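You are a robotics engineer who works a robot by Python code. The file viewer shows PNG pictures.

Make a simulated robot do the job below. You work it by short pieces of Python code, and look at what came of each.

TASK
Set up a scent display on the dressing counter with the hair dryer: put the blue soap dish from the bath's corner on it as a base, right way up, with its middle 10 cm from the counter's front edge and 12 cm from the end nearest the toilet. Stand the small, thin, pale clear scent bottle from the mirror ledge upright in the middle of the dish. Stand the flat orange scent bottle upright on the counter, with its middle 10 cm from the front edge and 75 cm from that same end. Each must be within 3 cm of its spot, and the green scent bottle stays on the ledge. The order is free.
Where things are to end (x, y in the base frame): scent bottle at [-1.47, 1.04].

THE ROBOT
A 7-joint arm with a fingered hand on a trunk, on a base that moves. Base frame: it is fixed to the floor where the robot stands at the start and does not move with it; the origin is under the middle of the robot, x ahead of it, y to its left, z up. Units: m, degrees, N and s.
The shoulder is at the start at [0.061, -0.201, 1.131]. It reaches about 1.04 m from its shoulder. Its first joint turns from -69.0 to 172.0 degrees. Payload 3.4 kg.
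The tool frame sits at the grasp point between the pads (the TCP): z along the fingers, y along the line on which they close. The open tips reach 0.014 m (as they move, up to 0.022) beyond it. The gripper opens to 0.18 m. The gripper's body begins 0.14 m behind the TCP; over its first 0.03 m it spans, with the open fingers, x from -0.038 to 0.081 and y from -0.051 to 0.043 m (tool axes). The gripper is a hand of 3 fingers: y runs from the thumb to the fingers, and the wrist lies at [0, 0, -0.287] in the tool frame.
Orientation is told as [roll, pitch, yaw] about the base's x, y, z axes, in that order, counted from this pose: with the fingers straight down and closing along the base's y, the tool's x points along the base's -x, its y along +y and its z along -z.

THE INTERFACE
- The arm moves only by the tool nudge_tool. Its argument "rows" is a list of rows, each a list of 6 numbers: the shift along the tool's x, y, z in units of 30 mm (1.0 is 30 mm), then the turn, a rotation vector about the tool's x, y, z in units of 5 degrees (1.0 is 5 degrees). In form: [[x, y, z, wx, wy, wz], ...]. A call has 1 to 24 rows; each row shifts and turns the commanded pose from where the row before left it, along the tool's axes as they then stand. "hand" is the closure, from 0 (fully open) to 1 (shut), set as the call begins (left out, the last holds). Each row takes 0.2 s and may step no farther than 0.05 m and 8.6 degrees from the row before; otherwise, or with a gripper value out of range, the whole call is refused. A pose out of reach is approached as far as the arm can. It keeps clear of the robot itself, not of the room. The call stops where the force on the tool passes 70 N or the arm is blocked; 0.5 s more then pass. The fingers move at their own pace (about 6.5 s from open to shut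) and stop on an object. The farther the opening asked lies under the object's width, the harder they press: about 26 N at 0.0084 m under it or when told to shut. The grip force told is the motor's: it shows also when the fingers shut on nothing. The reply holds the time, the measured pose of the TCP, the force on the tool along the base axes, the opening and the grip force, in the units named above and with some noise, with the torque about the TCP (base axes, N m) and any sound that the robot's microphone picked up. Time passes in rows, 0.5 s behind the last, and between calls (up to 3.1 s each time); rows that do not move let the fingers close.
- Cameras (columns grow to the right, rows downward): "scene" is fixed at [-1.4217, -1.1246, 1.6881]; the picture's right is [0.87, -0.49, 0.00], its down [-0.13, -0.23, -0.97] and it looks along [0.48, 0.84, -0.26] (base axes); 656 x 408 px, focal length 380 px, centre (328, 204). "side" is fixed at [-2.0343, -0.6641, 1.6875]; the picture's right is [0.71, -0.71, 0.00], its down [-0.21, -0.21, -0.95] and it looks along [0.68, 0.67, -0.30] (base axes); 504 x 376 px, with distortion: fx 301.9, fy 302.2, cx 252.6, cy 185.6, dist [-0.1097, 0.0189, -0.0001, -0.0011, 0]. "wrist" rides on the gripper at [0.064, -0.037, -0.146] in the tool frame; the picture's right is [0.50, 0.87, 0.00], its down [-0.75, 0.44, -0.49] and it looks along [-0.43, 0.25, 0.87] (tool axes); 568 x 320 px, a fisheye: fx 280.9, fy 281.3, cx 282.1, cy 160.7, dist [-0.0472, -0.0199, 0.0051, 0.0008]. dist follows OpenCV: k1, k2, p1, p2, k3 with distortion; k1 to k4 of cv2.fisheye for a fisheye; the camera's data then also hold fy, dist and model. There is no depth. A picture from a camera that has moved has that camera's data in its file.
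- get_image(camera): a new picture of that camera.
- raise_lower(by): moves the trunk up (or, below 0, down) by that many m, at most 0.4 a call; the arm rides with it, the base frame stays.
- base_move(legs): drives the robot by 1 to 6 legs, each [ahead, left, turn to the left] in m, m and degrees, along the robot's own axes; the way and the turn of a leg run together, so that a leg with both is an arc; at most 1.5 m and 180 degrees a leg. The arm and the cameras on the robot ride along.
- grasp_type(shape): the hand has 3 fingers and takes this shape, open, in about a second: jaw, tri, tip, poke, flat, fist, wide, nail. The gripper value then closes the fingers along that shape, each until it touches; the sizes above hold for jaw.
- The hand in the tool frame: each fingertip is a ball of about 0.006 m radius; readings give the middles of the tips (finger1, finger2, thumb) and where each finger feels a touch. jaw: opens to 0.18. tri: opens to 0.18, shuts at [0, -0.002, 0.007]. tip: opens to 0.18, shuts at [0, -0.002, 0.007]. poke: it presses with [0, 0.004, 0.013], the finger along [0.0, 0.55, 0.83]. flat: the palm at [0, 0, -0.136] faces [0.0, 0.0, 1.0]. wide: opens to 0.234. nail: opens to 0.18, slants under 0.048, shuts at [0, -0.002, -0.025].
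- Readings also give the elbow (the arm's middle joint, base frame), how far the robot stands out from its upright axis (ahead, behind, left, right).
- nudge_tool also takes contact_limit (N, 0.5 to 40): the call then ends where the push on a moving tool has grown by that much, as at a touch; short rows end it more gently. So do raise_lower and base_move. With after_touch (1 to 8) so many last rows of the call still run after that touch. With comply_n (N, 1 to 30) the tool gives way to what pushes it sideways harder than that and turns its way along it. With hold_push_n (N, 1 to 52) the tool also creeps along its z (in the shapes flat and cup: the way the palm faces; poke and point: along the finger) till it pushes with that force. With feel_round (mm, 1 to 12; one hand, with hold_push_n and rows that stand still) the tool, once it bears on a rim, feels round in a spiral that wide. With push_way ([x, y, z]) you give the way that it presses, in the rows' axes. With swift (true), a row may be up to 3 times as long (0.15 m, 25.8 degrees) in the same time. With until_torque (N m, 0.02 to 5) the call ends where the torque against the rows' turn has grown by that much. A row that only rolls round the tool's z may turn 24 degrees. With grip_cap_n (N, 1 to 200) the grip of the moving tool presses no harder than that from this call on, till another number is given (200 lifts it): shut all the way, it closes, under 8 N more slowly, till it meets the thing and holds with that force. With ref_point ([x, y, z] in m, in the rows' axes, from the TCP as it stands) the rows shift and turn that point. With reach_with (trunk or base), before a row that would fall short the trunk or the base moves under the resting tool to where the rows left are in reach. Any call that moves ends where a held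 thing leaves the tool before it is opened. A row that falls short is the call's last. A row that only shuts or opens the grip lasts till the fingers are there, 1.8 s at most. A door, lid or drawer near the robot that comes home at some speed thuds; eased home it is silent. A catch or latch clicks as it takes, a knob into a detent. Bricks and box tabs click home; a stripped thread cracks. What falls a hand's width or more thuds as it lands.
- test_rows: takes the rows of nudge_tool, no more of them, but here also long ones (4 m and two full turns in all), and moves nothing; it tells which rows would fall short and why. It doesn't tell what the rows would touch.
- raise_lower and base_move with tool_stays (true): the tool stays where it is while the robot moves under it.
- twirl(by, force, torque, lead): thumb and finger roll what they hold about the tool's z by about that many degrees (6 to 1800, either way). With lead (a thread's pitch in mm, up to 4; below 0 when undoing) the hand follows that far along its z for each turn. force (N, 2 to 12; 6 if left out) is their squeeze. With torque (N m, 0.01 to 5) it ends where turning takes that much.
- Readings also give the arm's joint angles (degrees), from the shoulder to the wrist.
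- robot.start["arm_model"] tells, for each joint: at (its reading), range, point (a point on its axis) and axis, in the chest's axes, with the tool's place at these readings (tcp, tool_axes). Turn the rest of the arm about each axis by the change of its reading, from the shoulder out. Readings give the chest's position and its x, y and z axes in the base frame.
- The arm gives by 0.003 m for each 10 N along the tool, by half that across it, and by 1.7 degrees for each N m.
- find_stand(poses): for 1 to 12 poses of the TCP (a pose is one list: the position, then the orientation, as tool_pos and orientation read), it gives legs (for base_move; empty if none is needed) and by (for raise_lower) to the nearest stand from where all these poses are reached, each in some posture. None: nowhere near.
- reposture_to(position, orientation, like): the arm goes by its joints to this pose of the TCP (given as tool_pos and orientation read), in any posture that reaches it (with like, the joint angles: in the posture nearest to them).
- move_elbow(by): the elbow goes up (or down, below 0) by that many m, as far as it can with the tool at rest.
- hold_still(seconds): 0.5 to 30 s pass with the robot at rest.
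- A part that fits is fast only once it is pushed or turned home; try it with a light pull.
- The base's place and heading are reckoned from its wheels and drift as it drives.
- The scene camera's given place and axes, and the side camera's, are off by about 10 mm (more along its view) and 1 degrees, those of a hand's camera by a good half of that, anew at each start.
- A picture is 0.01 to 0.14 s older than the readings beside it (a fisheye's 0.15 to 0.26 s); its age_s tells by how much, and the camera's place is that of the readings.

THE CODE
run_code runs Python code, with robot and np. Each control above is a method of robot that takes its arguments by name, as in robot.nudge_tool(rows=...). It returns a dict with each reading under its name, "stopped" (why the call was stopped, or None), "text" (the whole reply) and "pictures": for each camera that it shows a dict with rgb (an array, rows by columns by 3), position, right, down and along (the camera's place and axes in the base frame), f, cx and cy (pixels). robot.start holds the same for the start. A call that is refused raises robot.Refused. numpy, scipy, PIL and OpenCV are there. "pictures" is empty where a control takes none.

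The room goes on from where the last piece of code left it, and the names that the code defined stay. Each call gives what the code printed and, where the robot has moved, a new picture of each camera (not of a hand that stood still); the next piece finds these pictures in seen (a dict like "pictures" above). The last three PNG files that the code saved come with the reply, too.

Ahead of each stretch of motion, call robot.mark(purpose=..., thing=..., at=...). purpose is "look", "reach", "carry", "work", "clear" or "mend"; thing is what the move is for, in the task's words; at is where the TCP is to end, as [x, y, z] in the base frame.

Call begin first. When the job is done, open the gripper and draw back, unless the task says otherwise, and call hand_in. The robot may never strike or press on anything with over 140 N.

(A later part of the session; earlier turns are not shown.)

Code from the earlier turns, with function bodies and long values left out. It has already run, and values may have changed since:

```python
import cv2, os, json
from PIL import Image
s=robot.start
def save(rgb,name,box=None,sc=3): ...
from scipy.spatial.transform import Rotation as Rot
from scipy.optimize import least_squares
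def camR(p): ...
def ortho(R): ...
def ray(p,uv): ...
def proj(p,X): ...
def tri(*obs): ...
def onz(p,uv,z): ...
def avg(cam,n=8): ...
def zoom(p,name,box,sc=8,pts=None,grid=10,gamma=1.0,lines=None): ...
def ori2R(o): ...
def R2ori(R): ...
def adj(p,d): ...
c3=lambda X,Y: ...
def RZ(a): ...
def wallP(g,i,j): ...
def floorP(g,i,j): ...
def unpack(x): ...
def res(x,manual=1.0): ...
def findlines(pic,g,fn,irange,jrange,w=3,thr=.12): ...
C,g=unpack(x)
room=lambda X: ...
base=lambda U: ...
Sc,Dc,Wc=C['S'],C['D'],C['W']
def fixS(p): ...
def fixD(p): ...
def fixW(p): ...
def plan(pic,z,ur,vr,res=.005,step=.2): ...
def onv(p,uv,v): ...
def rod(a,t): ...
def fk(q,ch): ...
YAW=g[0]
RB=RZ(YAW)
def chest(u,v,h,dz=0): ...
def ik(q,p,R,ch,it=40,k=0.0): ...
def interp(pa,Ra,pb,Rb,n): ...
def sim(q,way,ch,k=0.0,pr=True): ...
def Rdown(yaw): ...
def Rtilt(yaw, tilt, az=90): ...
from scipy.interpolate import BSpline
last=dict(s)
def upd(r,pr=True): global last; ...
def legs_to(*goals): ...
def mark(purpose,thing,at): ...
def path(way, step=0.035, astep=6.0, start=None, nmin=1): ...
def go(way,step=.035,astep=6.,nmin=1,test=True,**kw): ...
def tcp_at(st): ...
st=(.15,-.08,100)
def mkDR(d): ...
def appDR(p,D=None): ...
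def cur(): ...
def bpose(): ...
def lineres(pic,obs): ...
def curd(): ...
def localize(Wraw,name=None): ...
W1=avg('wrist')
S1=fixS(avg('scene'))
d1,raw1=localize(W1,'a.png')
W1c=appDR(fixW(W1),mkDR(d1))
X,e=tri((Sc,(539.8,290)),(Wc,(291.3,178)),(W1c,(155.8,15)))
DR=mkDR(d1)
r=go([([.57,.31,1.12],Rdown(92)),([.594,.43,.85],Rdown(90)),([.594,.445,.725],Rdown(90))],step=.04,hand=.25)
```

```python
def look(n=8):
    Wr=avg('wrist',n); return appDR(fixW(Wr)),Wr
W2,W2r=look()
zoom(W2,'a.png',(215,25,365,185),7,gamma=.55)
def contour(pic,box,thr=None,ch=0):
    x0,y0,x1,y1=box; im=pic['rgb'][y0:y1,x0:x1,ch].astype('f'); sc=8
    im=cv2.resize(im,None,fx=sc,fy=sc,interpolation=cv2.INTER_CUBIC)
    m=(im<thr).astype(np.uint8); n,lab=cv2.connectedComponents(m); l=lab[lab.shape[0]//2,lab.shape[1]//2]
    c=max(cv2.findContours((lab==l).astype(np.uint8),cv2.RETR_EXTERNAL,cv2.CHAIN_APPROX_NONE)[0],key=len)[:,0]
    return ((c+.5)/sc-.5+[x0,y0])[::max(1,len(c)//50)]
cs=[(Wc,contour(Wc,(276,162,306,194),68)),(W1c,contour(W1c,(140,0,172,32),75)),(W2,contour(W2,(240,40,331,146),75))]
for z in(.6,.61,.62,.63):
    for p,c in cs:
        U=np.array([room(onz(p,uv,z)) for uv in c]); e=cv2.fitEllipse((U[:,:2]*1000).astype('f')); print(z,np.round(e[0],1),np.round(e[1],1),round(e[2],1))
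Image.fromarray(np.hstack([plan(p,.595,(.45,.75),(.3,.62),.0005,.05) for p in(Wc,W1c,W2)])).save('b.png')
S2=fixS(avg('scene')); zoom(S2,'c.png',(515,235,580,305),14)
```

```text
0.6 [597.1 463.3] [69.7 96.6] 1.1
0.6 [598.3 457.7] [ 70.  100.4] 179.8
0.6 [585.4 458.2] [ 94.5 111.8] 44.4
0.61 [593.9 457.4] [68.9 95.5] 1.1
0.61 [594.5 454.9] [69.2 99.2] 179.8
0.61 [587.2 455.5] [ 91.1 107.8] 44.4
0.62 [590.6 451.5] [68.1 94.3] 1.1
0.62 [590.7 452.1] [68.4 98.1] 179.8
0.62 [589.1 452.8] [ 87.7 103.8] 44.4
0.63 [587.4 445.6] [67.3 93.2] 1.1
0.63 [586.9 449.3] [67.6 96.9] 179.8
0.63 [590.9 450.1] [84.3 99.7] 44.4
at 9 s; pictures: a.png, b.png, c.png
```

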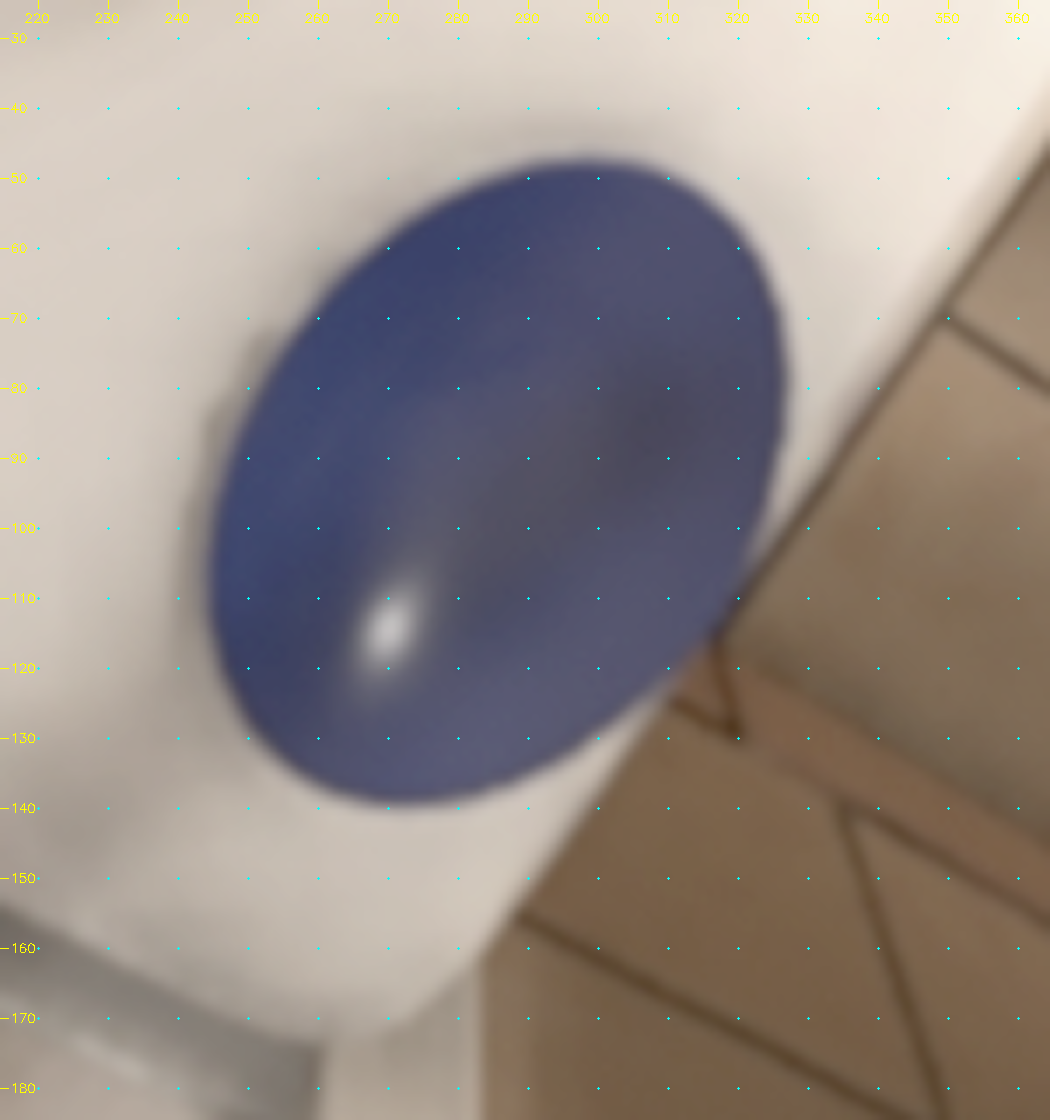

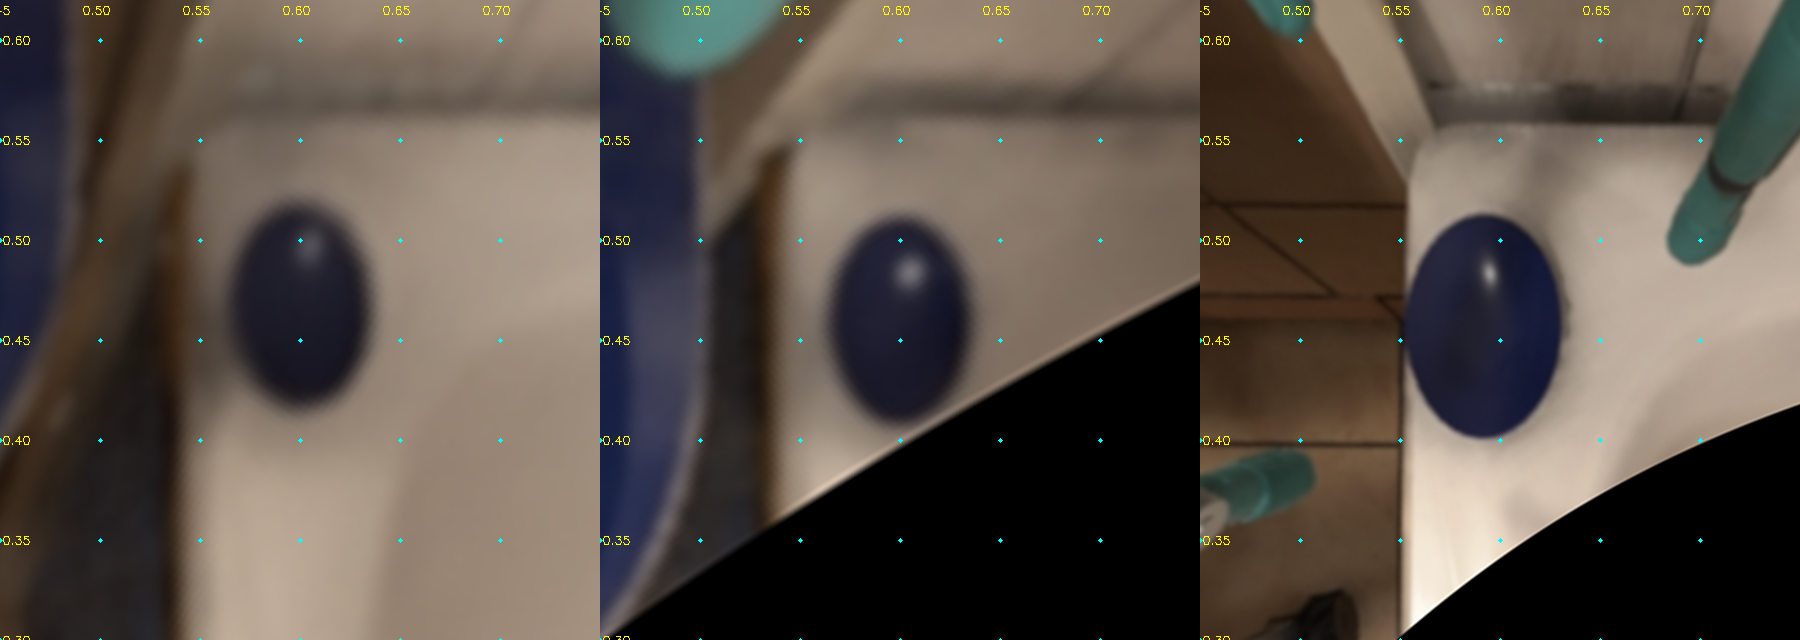

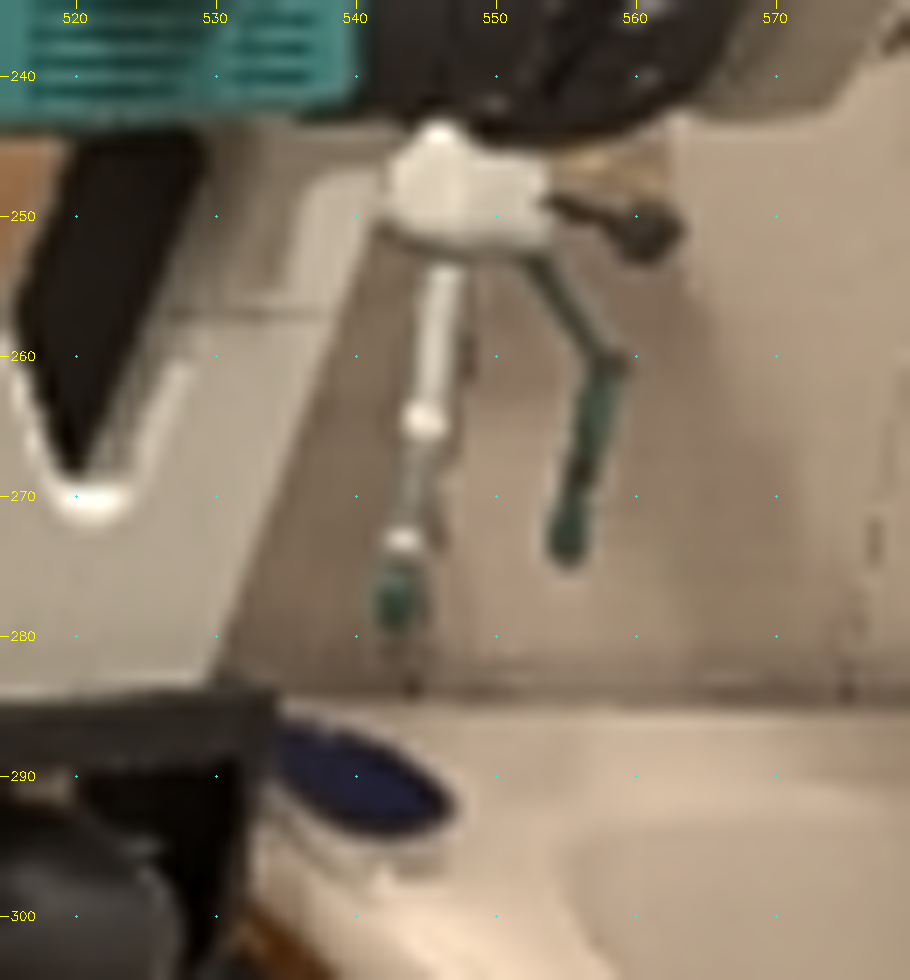

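```python
def contourB(pic,box,thr=0):
    x0,y0,x1,y1=box; im=pic['rgb'][y0:y1,x0:x1].astype('f'); sc=8
    im=cv2.resize(im,None,fx=sc,fy=sc,interpolation=cv2.INTER_CUBIC)
    m=((im[...,2]-im[...,0])>thr).astype(np.uint8); n,lab=cv2.connectedComponents(m); l=lab[lab.shape[0]//2,lab.shape[1]//2]
    c=max(cv2.findContours((lab==l).astype(np.uint8),cv2.RETR_EXTERNAL,cv2.CHAIN_APPROX_NONE)[0],key=len)[:,0]
    return ((c+.5)/sc-.5+[x0,y0])[::max(1,len(c)//50)]
cs[2]=(W2,contourB(W2,(240,40,331,146),-3))
cs.append((Sc,contour(Sc,(530,283,551,298),110)))
for z in(.605,.612,.62):
    for p,c in cs:
        U=np.array([room(onz(p,uv,z)) for uv in c]); e=cv2.fitEllipse((U[:,:2]*1000).astype('f')); print(z,np.round(e[0],1),np.round(e[1],1),round(e[2],1))
print('bath back edge',onv(Sc,(560,285.4),.553),onv(Sc,(575,285.5),.553))
p,R=cur(); print(proj(S2,base(p+np.array(last['fingertips'])@R.T)),proj(W2,base(p+np.array(last['fingertips'])@R.T)))
print(localize(W2r)[0])
```

```text
0.605 [595.5 460.3] [69.3 96. ] 1.1
0.605 [596.4 456.3] [69.6 99.8] 179.8
0.605 [593.4 454.3] [ 75.9 107.4] 179.3
0.605 [577.9 450.1] [ 79.6 192.3] 135.7
0.612 [593.2 456.2] [68.7 95.2] 1.1
0.612 [593.8 454.3] [69. 99.] 179.8
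0.612 [594.5 452.5] [ 74.  104.7] 179.3
0.612 [569.5 436.4] [ 79.  191.1] 135.7
0.62 [590.6 451.5] [68.1 94.3] 1.1
0.62 [590.7 452.1] [68.4 98.1] 179.8
0.62 [595.7 450.4] [ 71.7 101.5] 179.3
0.62 [559.9 420.8] [ 78.4 189.6] 135.7
bath back edge [0.7801 0.553  0.5964] [0.8762 0.553  0.5969]
[[543.294  279.2602]
 [531.8451 270.1303]
 [555.817  274.6945]] [[394.0251  81.972 ]
 [288.6242 222.7095]
 [182.8645  80.49  ]]
drift [-0.0052 -0.001 ] -0.1720017691177314 n [13, 13] med 0.23635710582073513 sd [0.0015 0.0005 0.0015]
[-0.0052 -0.001  -0.003 ]
at 9 s; pictures: none, as the robot has not moved
```

```python
mark('reach','blue soap dish',[.589,.4525,.612])
r=go([([.589,.4525,.68],Rdown(90)),([.589,.4525,.645],Rdown(90))],step=.02,hand=.38)
r=go([([.589,.4525,.612],Rdown(90))],step=.008,contact_limit=3)
W3,W3r=look(); S3=fixS(avg('scene'))
zoom(W3,'a.png',(150,40,430,260),5,gamma=.7,grid=20); zoom(S3,'b.png',(520,260,570,305),16)
```

```text
stop: None | t 10.6 | tcp(room) [0.5875 0.452  0.6456] ori [ 0.   0.3 89.8] | base [  0.146  -0.08  101.878]
  F [-0.2, 1.2, 0.1] M [-0.01, -0.02, -0.02] w 0.1102 grip 0.0 q [28.9, 83.6, -44.0, 87.6, -95.7, 67.2, 104.4] elbow [0.7  0.15 1.08] chest z 1.133
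  tips [[0.0535, 0.0313, 0.007], [-0.0541, 0.0317, 0.0066], [0.0005, -0.0612, 0.0073]] {"joints allow a turn about the tool's z of": [60.0, -270.0]}
stop: None | t 12.5 | tcp(room) [0.5871 0.4523 0.6104] ori [ 0.1 -0.2 89.9] | base [  0.146  -0.08  101.878]
  F [0.0, 0.7, 0.1] M [-0.01, -0.01, 0.0] w 0.1102 grip 0.0 q [27.5, 80.7, -45.0, 84.6, -97.5, 64.2, 103.6] elbow [0.69 0.15 1.06] chest z 1.133
  tips [[0.0535, 0.0313, 0.007], [-0.0541, 0.0317, 0.0066], [0.0005, -0.0612, 0.0073]] {"joints allow a turn about the tool's z of": [70.0, -270.0]}
at 12 s; pictures: scene, wrist, side, a.png, b.png
```

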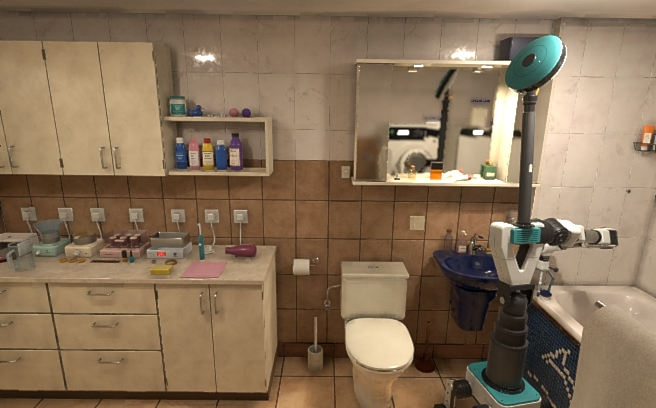

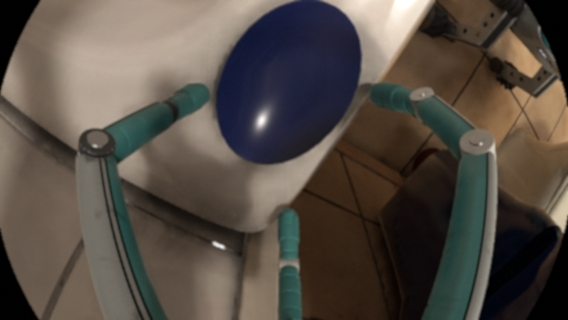

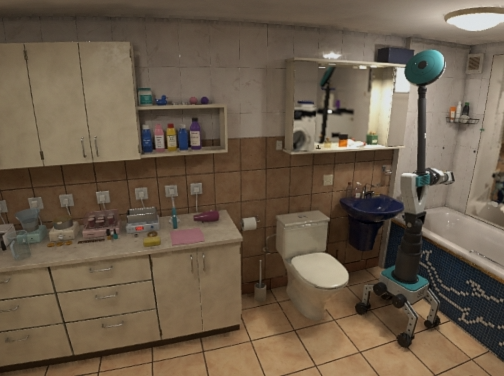

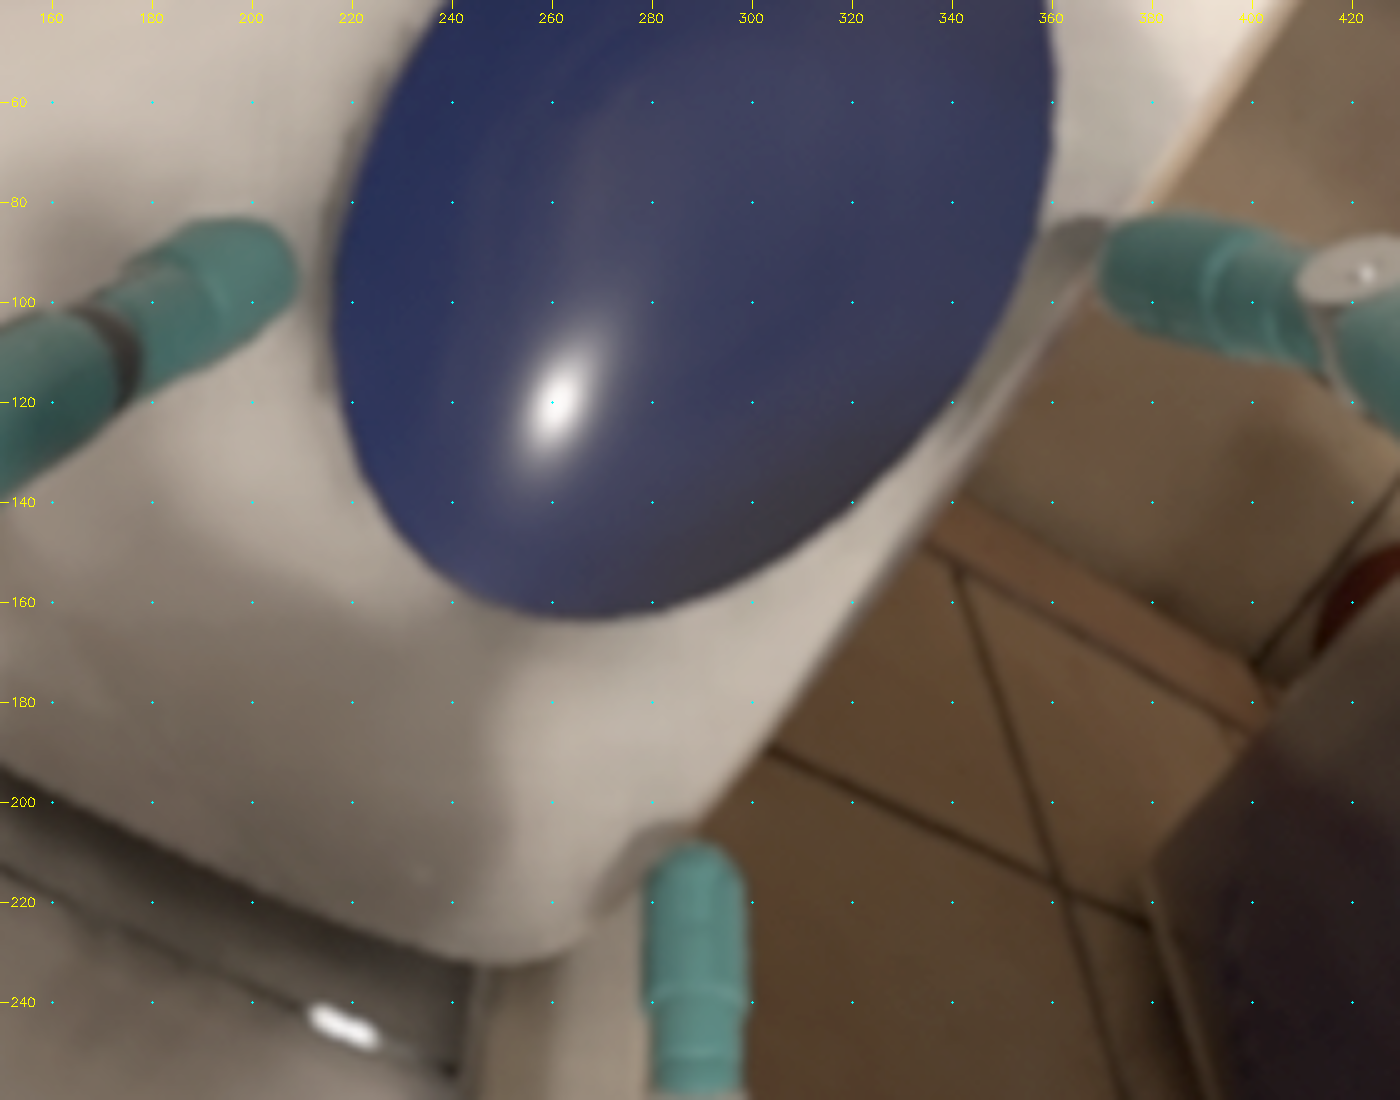

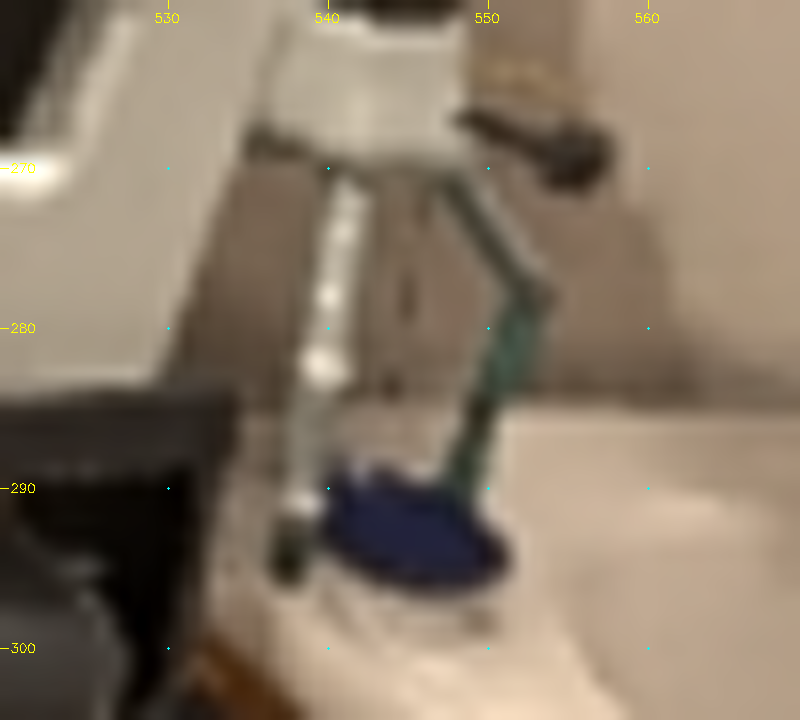

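```python
print(r['text'])
c3_=contourB(W3,(205,0,370,170),-3); c3_=c3_[c3_[:,1]>2]
for z in(.605,.612,.62,.63):
    U=np.array([room(onz(W3,uv,z)) for uv in c3_]); e=cv2.fitEllipse((U[:,:2]*1000).astype('f')); print(z,np.round(e[0],1),np.round(e[1],1),round(e[2],1))
Image.fromarray(np.hstack([plan(p,.597,(.48,.72),(.3,.6),.0003,.02) for p in(W2,W3)])).save('a.png')
zoom(W3,'b.png',(100,0,480,260),4,gamma=.6,grid=20)
D3=fixD(avg('side'))
zoom(np.hstack([S2['rgb'][275:305,525:565],S3['rgb'][275:305,525:565]]),'c.png',(0,0,80,30),20,grid=0)
```

```text
time_s: 12.5
tool_pos: [0.7342, 0.1266, 0.6104]
orientation: [0.1, -0.2, 62.1]
ft_force: [0.0, 0.7, 0.1]
moment: [-0.01, -0.01, 0.0]
gripper_width: 0.1102
grasp_force: 0.0
shape: jaw
fingertips: [[0.0535, 0.0313, 0.007], [-0.0541, 0.0317, 0.0066], [0.0005, -0.0612, 0.0073]]
joint angles: [27.5, 80.7, -45.0, 84.6, -97.5, 64.2, 103.6]
elbow: [0.6811, -0.1921, 1.0609]
joints allow a turn about the tool's z of: [70.0, -270.0]
trunk travel left (down, up): [-0.24, 0.303]
robot x, y, heading: [0.0959, -0.1393, 74.1]
stands out: [0.516, 0.285, 0.251, 0.67]
chest position: [0.1158, -0.101, 1.133]
chest axes: [[0.2692, 0.9531, -0.1385], [-0.9621, 0.2727, 0.0065], [0.044, 0.1315, 0.9903]]
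0.605 [606.2 426.2] [ 75.  107.5] 179.6
0.612 [607.2 424.6] [ 71.6 102.6] 179.6
0.62 [608.4 422.8] [67.7 97. ] 179.6
0.63 [609.8 420.5] [62.8 90. ] 179.6
at 12 s; pictures: a.png, b.png, c.png
```

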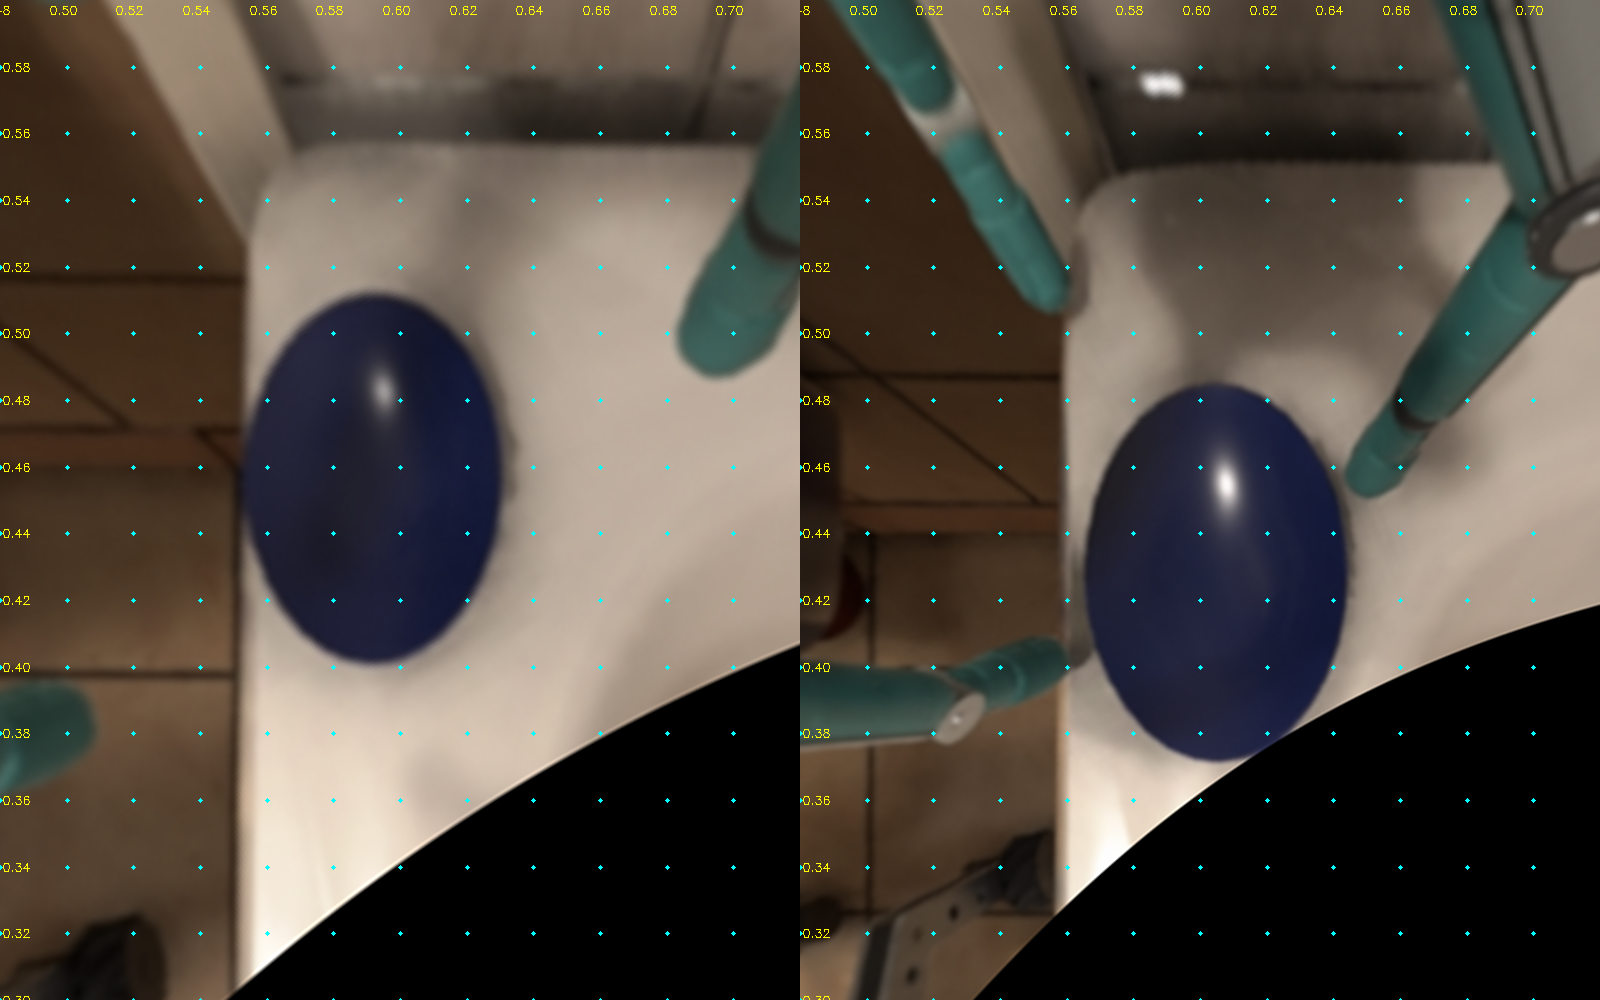

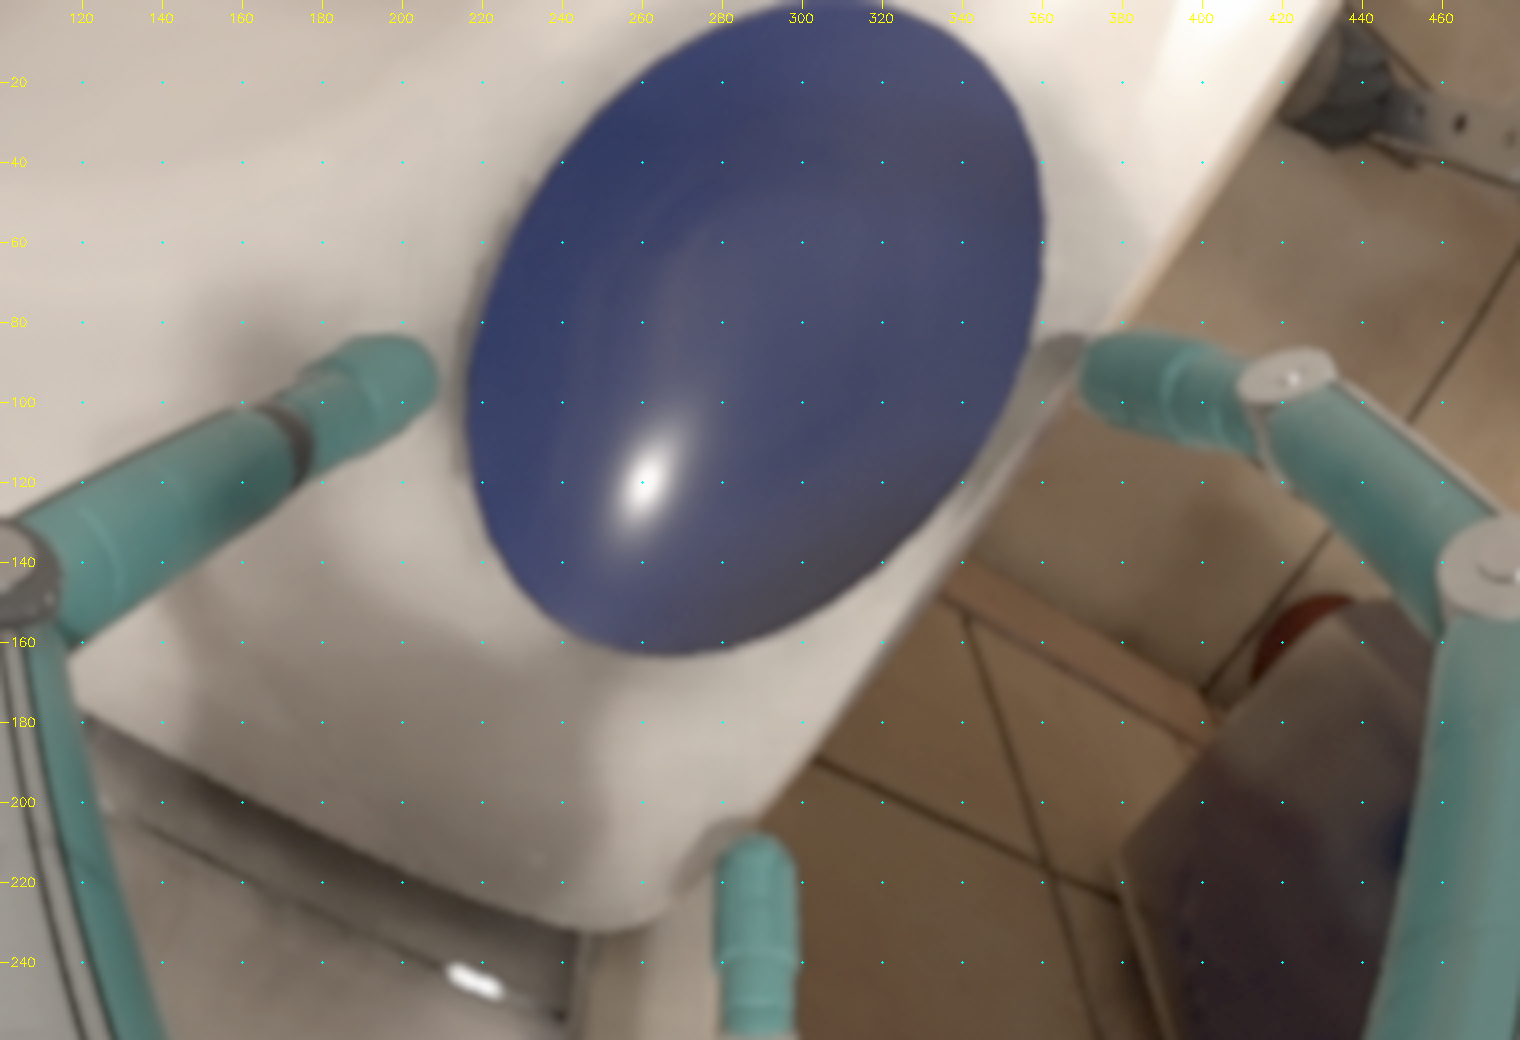

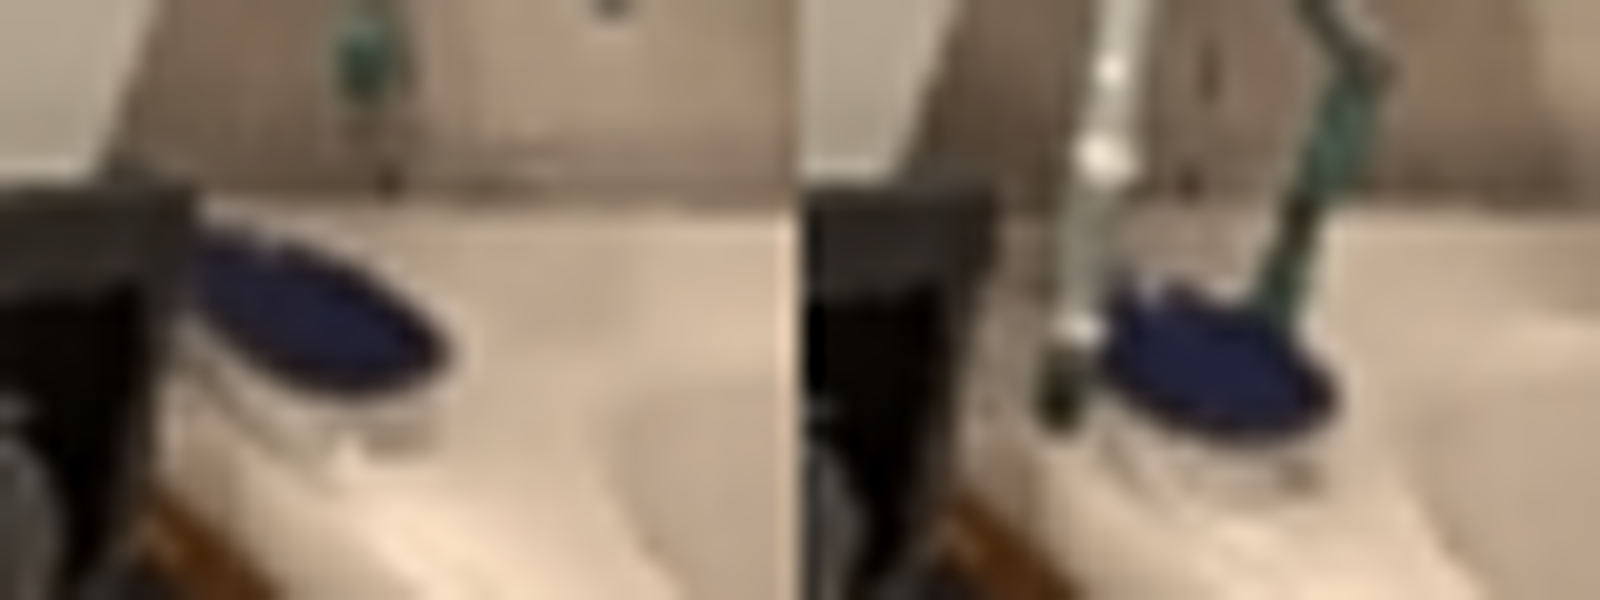

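```python
mark('reach','blue soap dish',[.601,.4255,.607])
r=go([([.599,.442,.6104],Rdown(90)),([.601,.4255,.6104],Rdown(90)),([.601,.4255,.607],Rdown(90))],step=.006,contact_limit=2.5)
W4,W4r=look()
c4=contourB(W4,(190,10,400,230),-3)
for z in(.605,.612):
    U=np.array([room(onz(W4,uv,z)) for uv in c4]); e=cv2.fitEllipse((U[:,:2]*1000).astype('f')); print(z,np.round(e[0],1),np.round(e[1],1),round(e[2],1))
zoom(W4,'a.png',(150,20,430,260),5,gamma=.7,grid=20)
```

```text
stop: None | t 14.4 | tcp(room) [0.6025 0.4276 0.6088] ori [ 0.1  0.  90.3] | base [  0.146  -0.08  101.878]
  F [-0.4, 0.5, -0.2] M [-0.01, -0.02, 0.01] w 0.1102 grip 0.1 q [23.5, 85.2, -46.3, 87.1, -94.1, 59.0, 102.6] elbow [0.7  0.14 1.08] chest z 1.133
  tips [[0.0535, 0.0313, 0.007], [-0.0541, 0.0317, 0.0066], [0.0005, -0.0612, 0.0073]] {"joints allow a turn about the tool's z of": [70.0, -270.0]}
0.605 [606.6 426.1] [ 76.  108.4] 1.3
0.612 [608.3 423.2] [ 72.5 103.4] 1.3
at 14 s; pictures: scene, wrist, side, a.png
```

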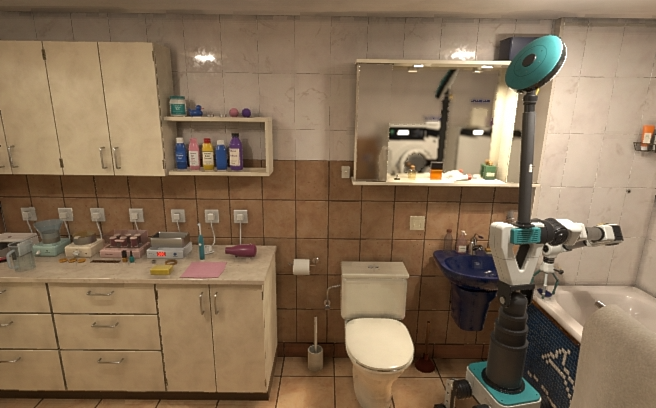

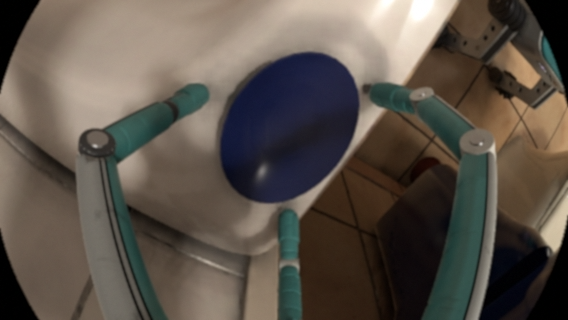

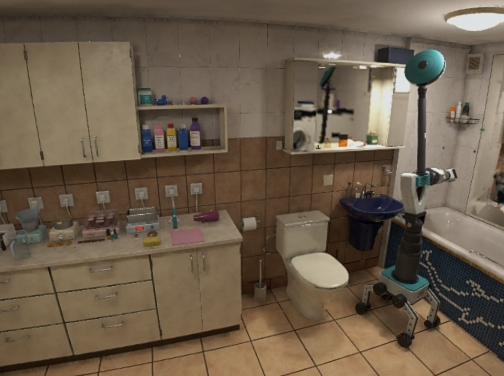

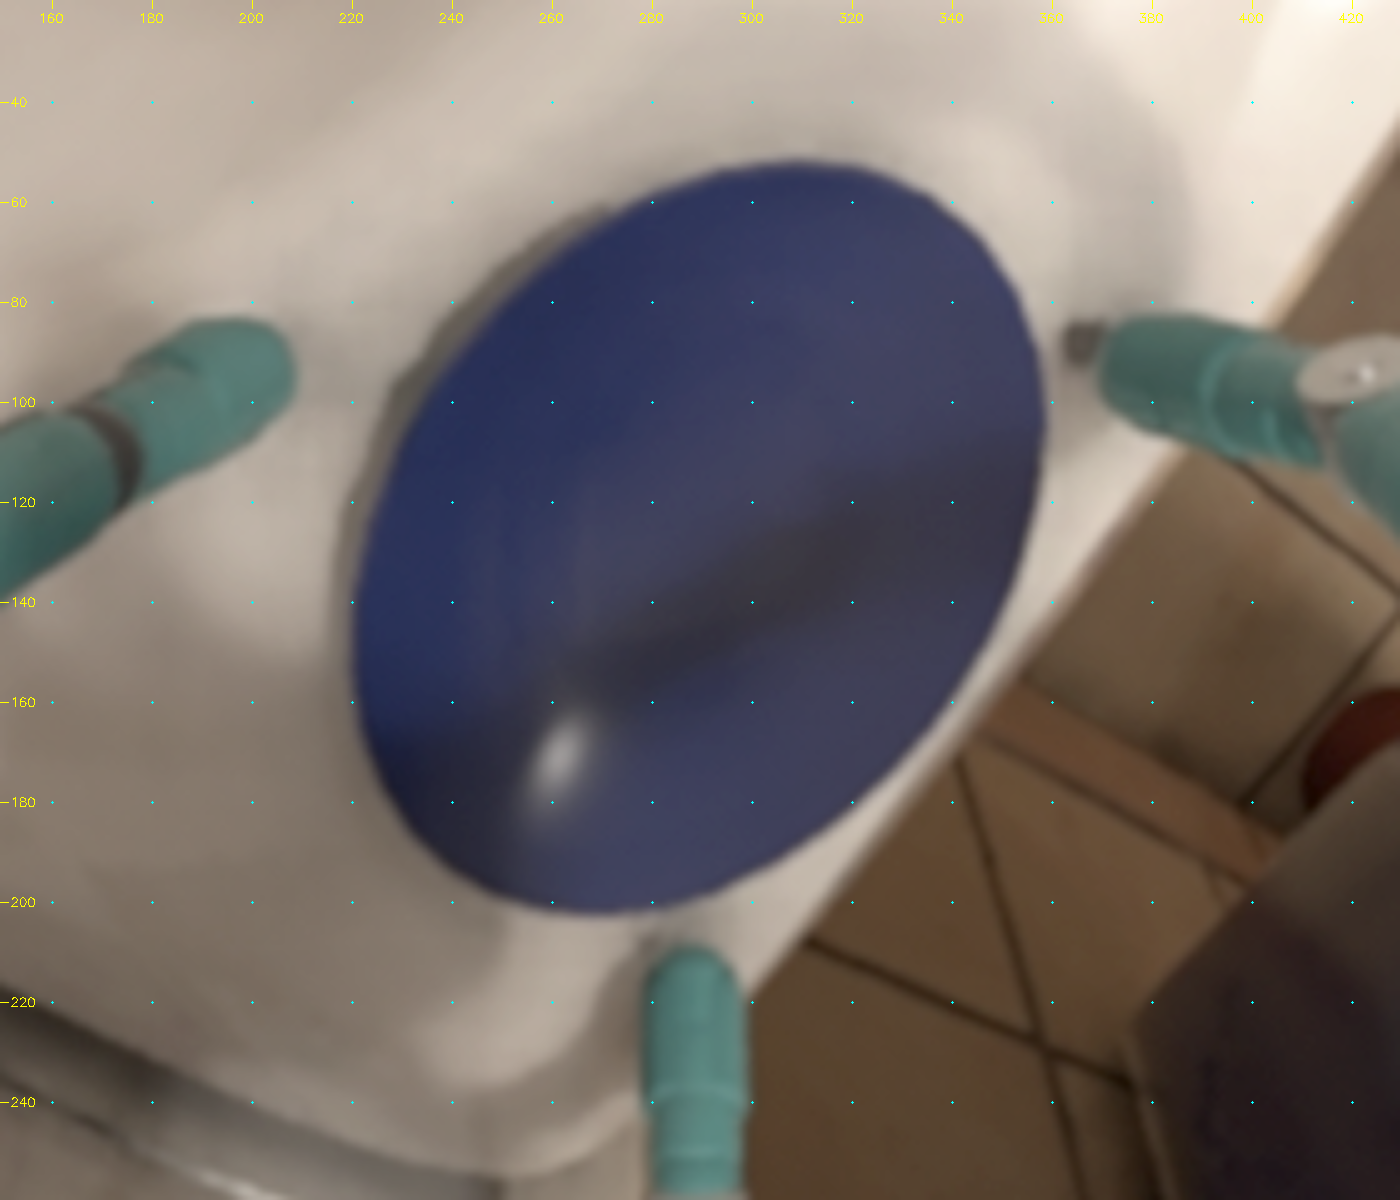

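```python
mark('reach','blue soap dish',[.601,.426,.606])
r=upd(robot.nudge_tool(rows=[[.04,.03,.1]],contact_limit=2.5))
if r['stopped'] is None:
    r=upd(robot.nudge_tool(rows=[[0]*6]*4,hand=1.0,grip_cap_n=10)); print(r['text'])
W5,W5r=look(); zoom(W5,'a.png',(150,20,430,260),5,gamma=.7,grid=20)
```

```text
Traceback (most recent call last):
  File "code20", line 3, in <module>
    r=upd(robot.nudge_tool(rows=[[.04,.03,.1]],contact_limit=2.5))
          ~~~~~~~~~~~~~~~~^^^^^^^^^^^^^^^^^^^^^^^^^^^^^^^^^^^^^^^
Refused: a row must be a list of 6 entries
at 14 s; pictures: none, as the robot has not moved
```

```python
r=upd(robot.nudge_tool(rows=[[.04,.03,.1,0,0,0]],contact_limit=2.5))
if r['stopped'] is None:
    r=upd(robot.nudge_tool(rows=[[0]*6]*4,hand=1.0,grip_cap_n=10)); print(r['text'])
W5,W5r=look(); zoom(W5,'a.png',(150,20,430,260),5,gamma=.7,grid=20)
```

```text
stop: stopped in row 1: the force on the tool changed by as much as was asked; the commanded pose now lies on the row's line, as far along as the tool got | t 15.5 | tcp(room) [0.6006 0.4255 0.6068] ori [ 0.1  0.  90.3] | base [  0.146  -0.08  101.878]
  F [0.0, 0.7, -0.3] M [-0.01, 0.04, -0.02] w 0.11 grip 0.0 q [23.4, 85.1, -46.4, 87.1, -94.2, 58.9, 102.7] elbow [0.7  0.14 1.08] chest z 1.133
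  tips [[0.0527, 0.0312, 0.0074], [-0.0536, 0.032, 0.007], [0.0005, -0.0612, 0.0073]] {"joints allow a turn about the tool's z of": [70.0, -270.0], 'stopped in row 1': "the force on the tool changed by as much as was asked; the commanded pose now lies on the row's line, as far along as the tool got"}
at 16 s; pictures: scene, wrist, side, a.png
```

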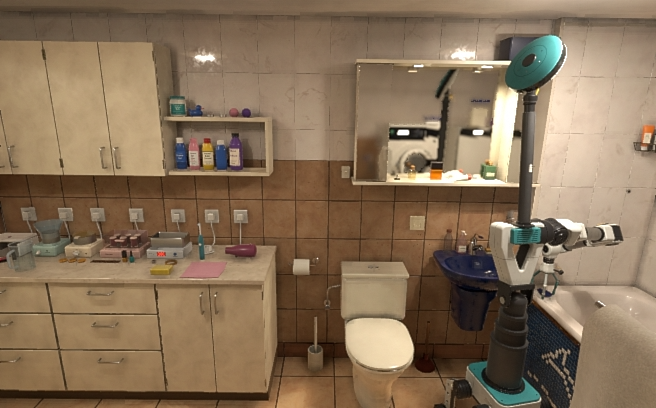

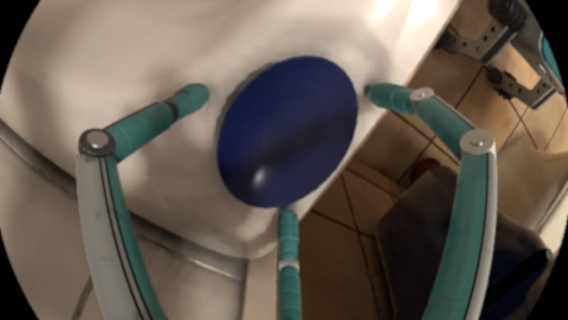

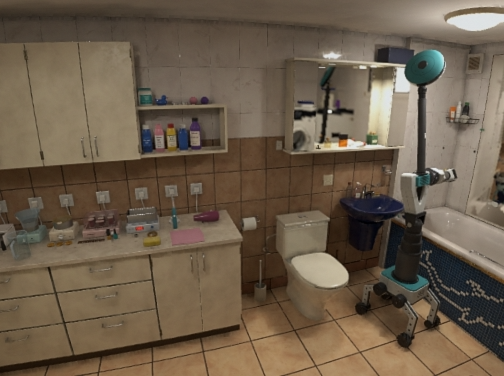

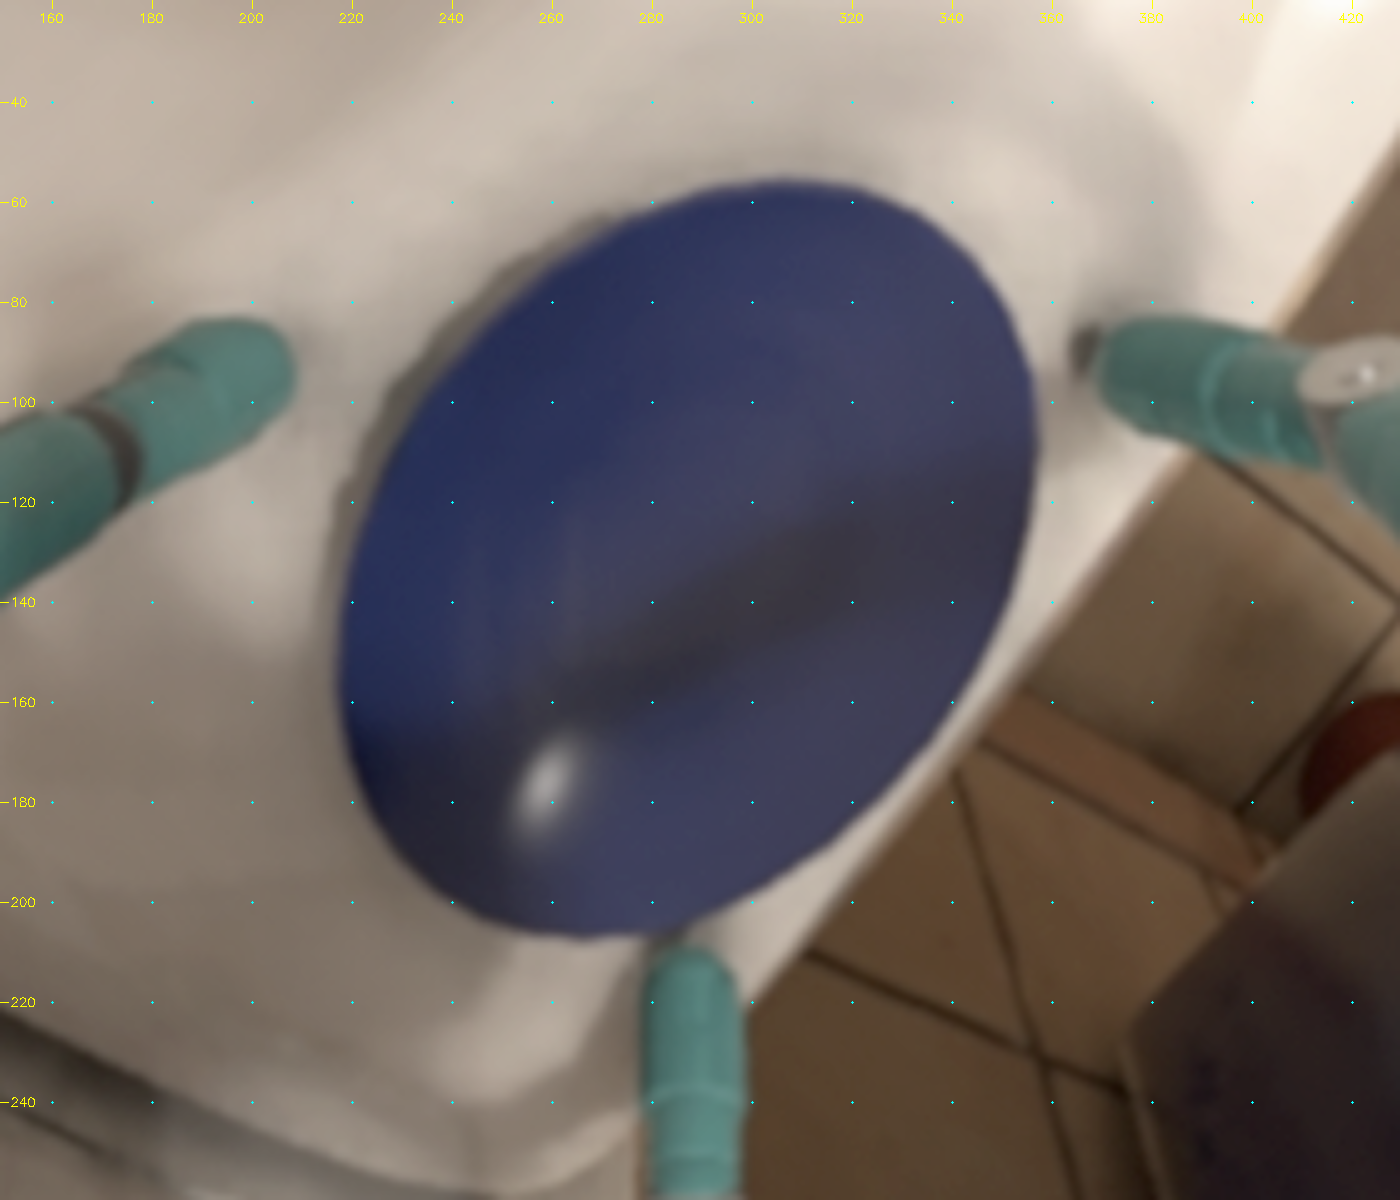

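```python
r=upd(robot.nudge_tool(rows=[[0,0,-.035,0,0,0]]+[[0]*6]*6,hand=1.0,grip_cap_n=10)); print(r['text'])
W5,W5r=look(); zoom(W5,'a.png',(150,20,430,260),5,gamma=.7,grid=20)
```

```text
stop: None | t 18.4 | tcp(room) [0.6004 0.4255 0.6069] ori [ 0.1  0.  90.3] | base [  0.146  -0.08  101.878]
  F [0.6, -0.5, 0.3] M [-0.02, -0.03, 0.05] w 0.0391 grip 6.6 q [23.4, 85.1, -46.4, 87.2, -94.2, 58.9, 102.8] elbow [0.7  0.14 1.08] chest z 1.133
  tips [[0.0191, 0.0123, 0.0043], [-0.0174, 0.0107, 0.0041], [0.0001, -0.0225, 0.0062]] {'mean force': [0.05, 0.08, 0.01], 'touch': [[0.0395, 0.0204, -0.0243], [-0.0383, 0.022, -0.0282], [0.0009, -0.0362, -0.0298]], "joints allow a turn about the tool's z of": [70.0, -270.0]}
time_s: 18.4
tool_pos: [0.7335, 0.0967, 0.6069]
orientation: [0.1, 0.0, 62.5]
ft_force: [0.6, -0.5, 0.3]
mean force: [0.05, 0.08, 0.01]
moment: [-0.02, -0.03, 0.05]
gripper_width: 0.0391
grasp_force: 6.6
shape: jaw
fingertips: [[0.0191, 0.0123, 0.0043], [-0.0174, 0.0107, 0.0041], [0.0001, -0.0225, 0.0062]]
touch: [[0.0395, 0.0204, -0.0243], [-0.0383, 0.022, -0.0282], [0.0009, -0.0362, -0.0298]]
joint angles: [23.4, 85.1, -46.4, 87.2, -94.2, 58.9, 102.8]
elbow: [0.6834, -0.2061, 1.0835]
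joints allow a turn about the tool's z of: [70.0, -270.0]
trunk travel left (down, up): [-0.24, 0.303]
robot x, y, heading: [0.0959, -0.1393, 74.1]
stands out: [0.474, 0.285, 0.251, 0.675]
chest position: [0.1159, -0.1012, 1.133]
chest axes: [[0.2692, 0.9531, -0.1384], [-0.9621, 0.2727, 0.0066], [0.044, 0.1314, 0.9904]]
at 18 s; pictures: scene, wrist, side, a.png
```

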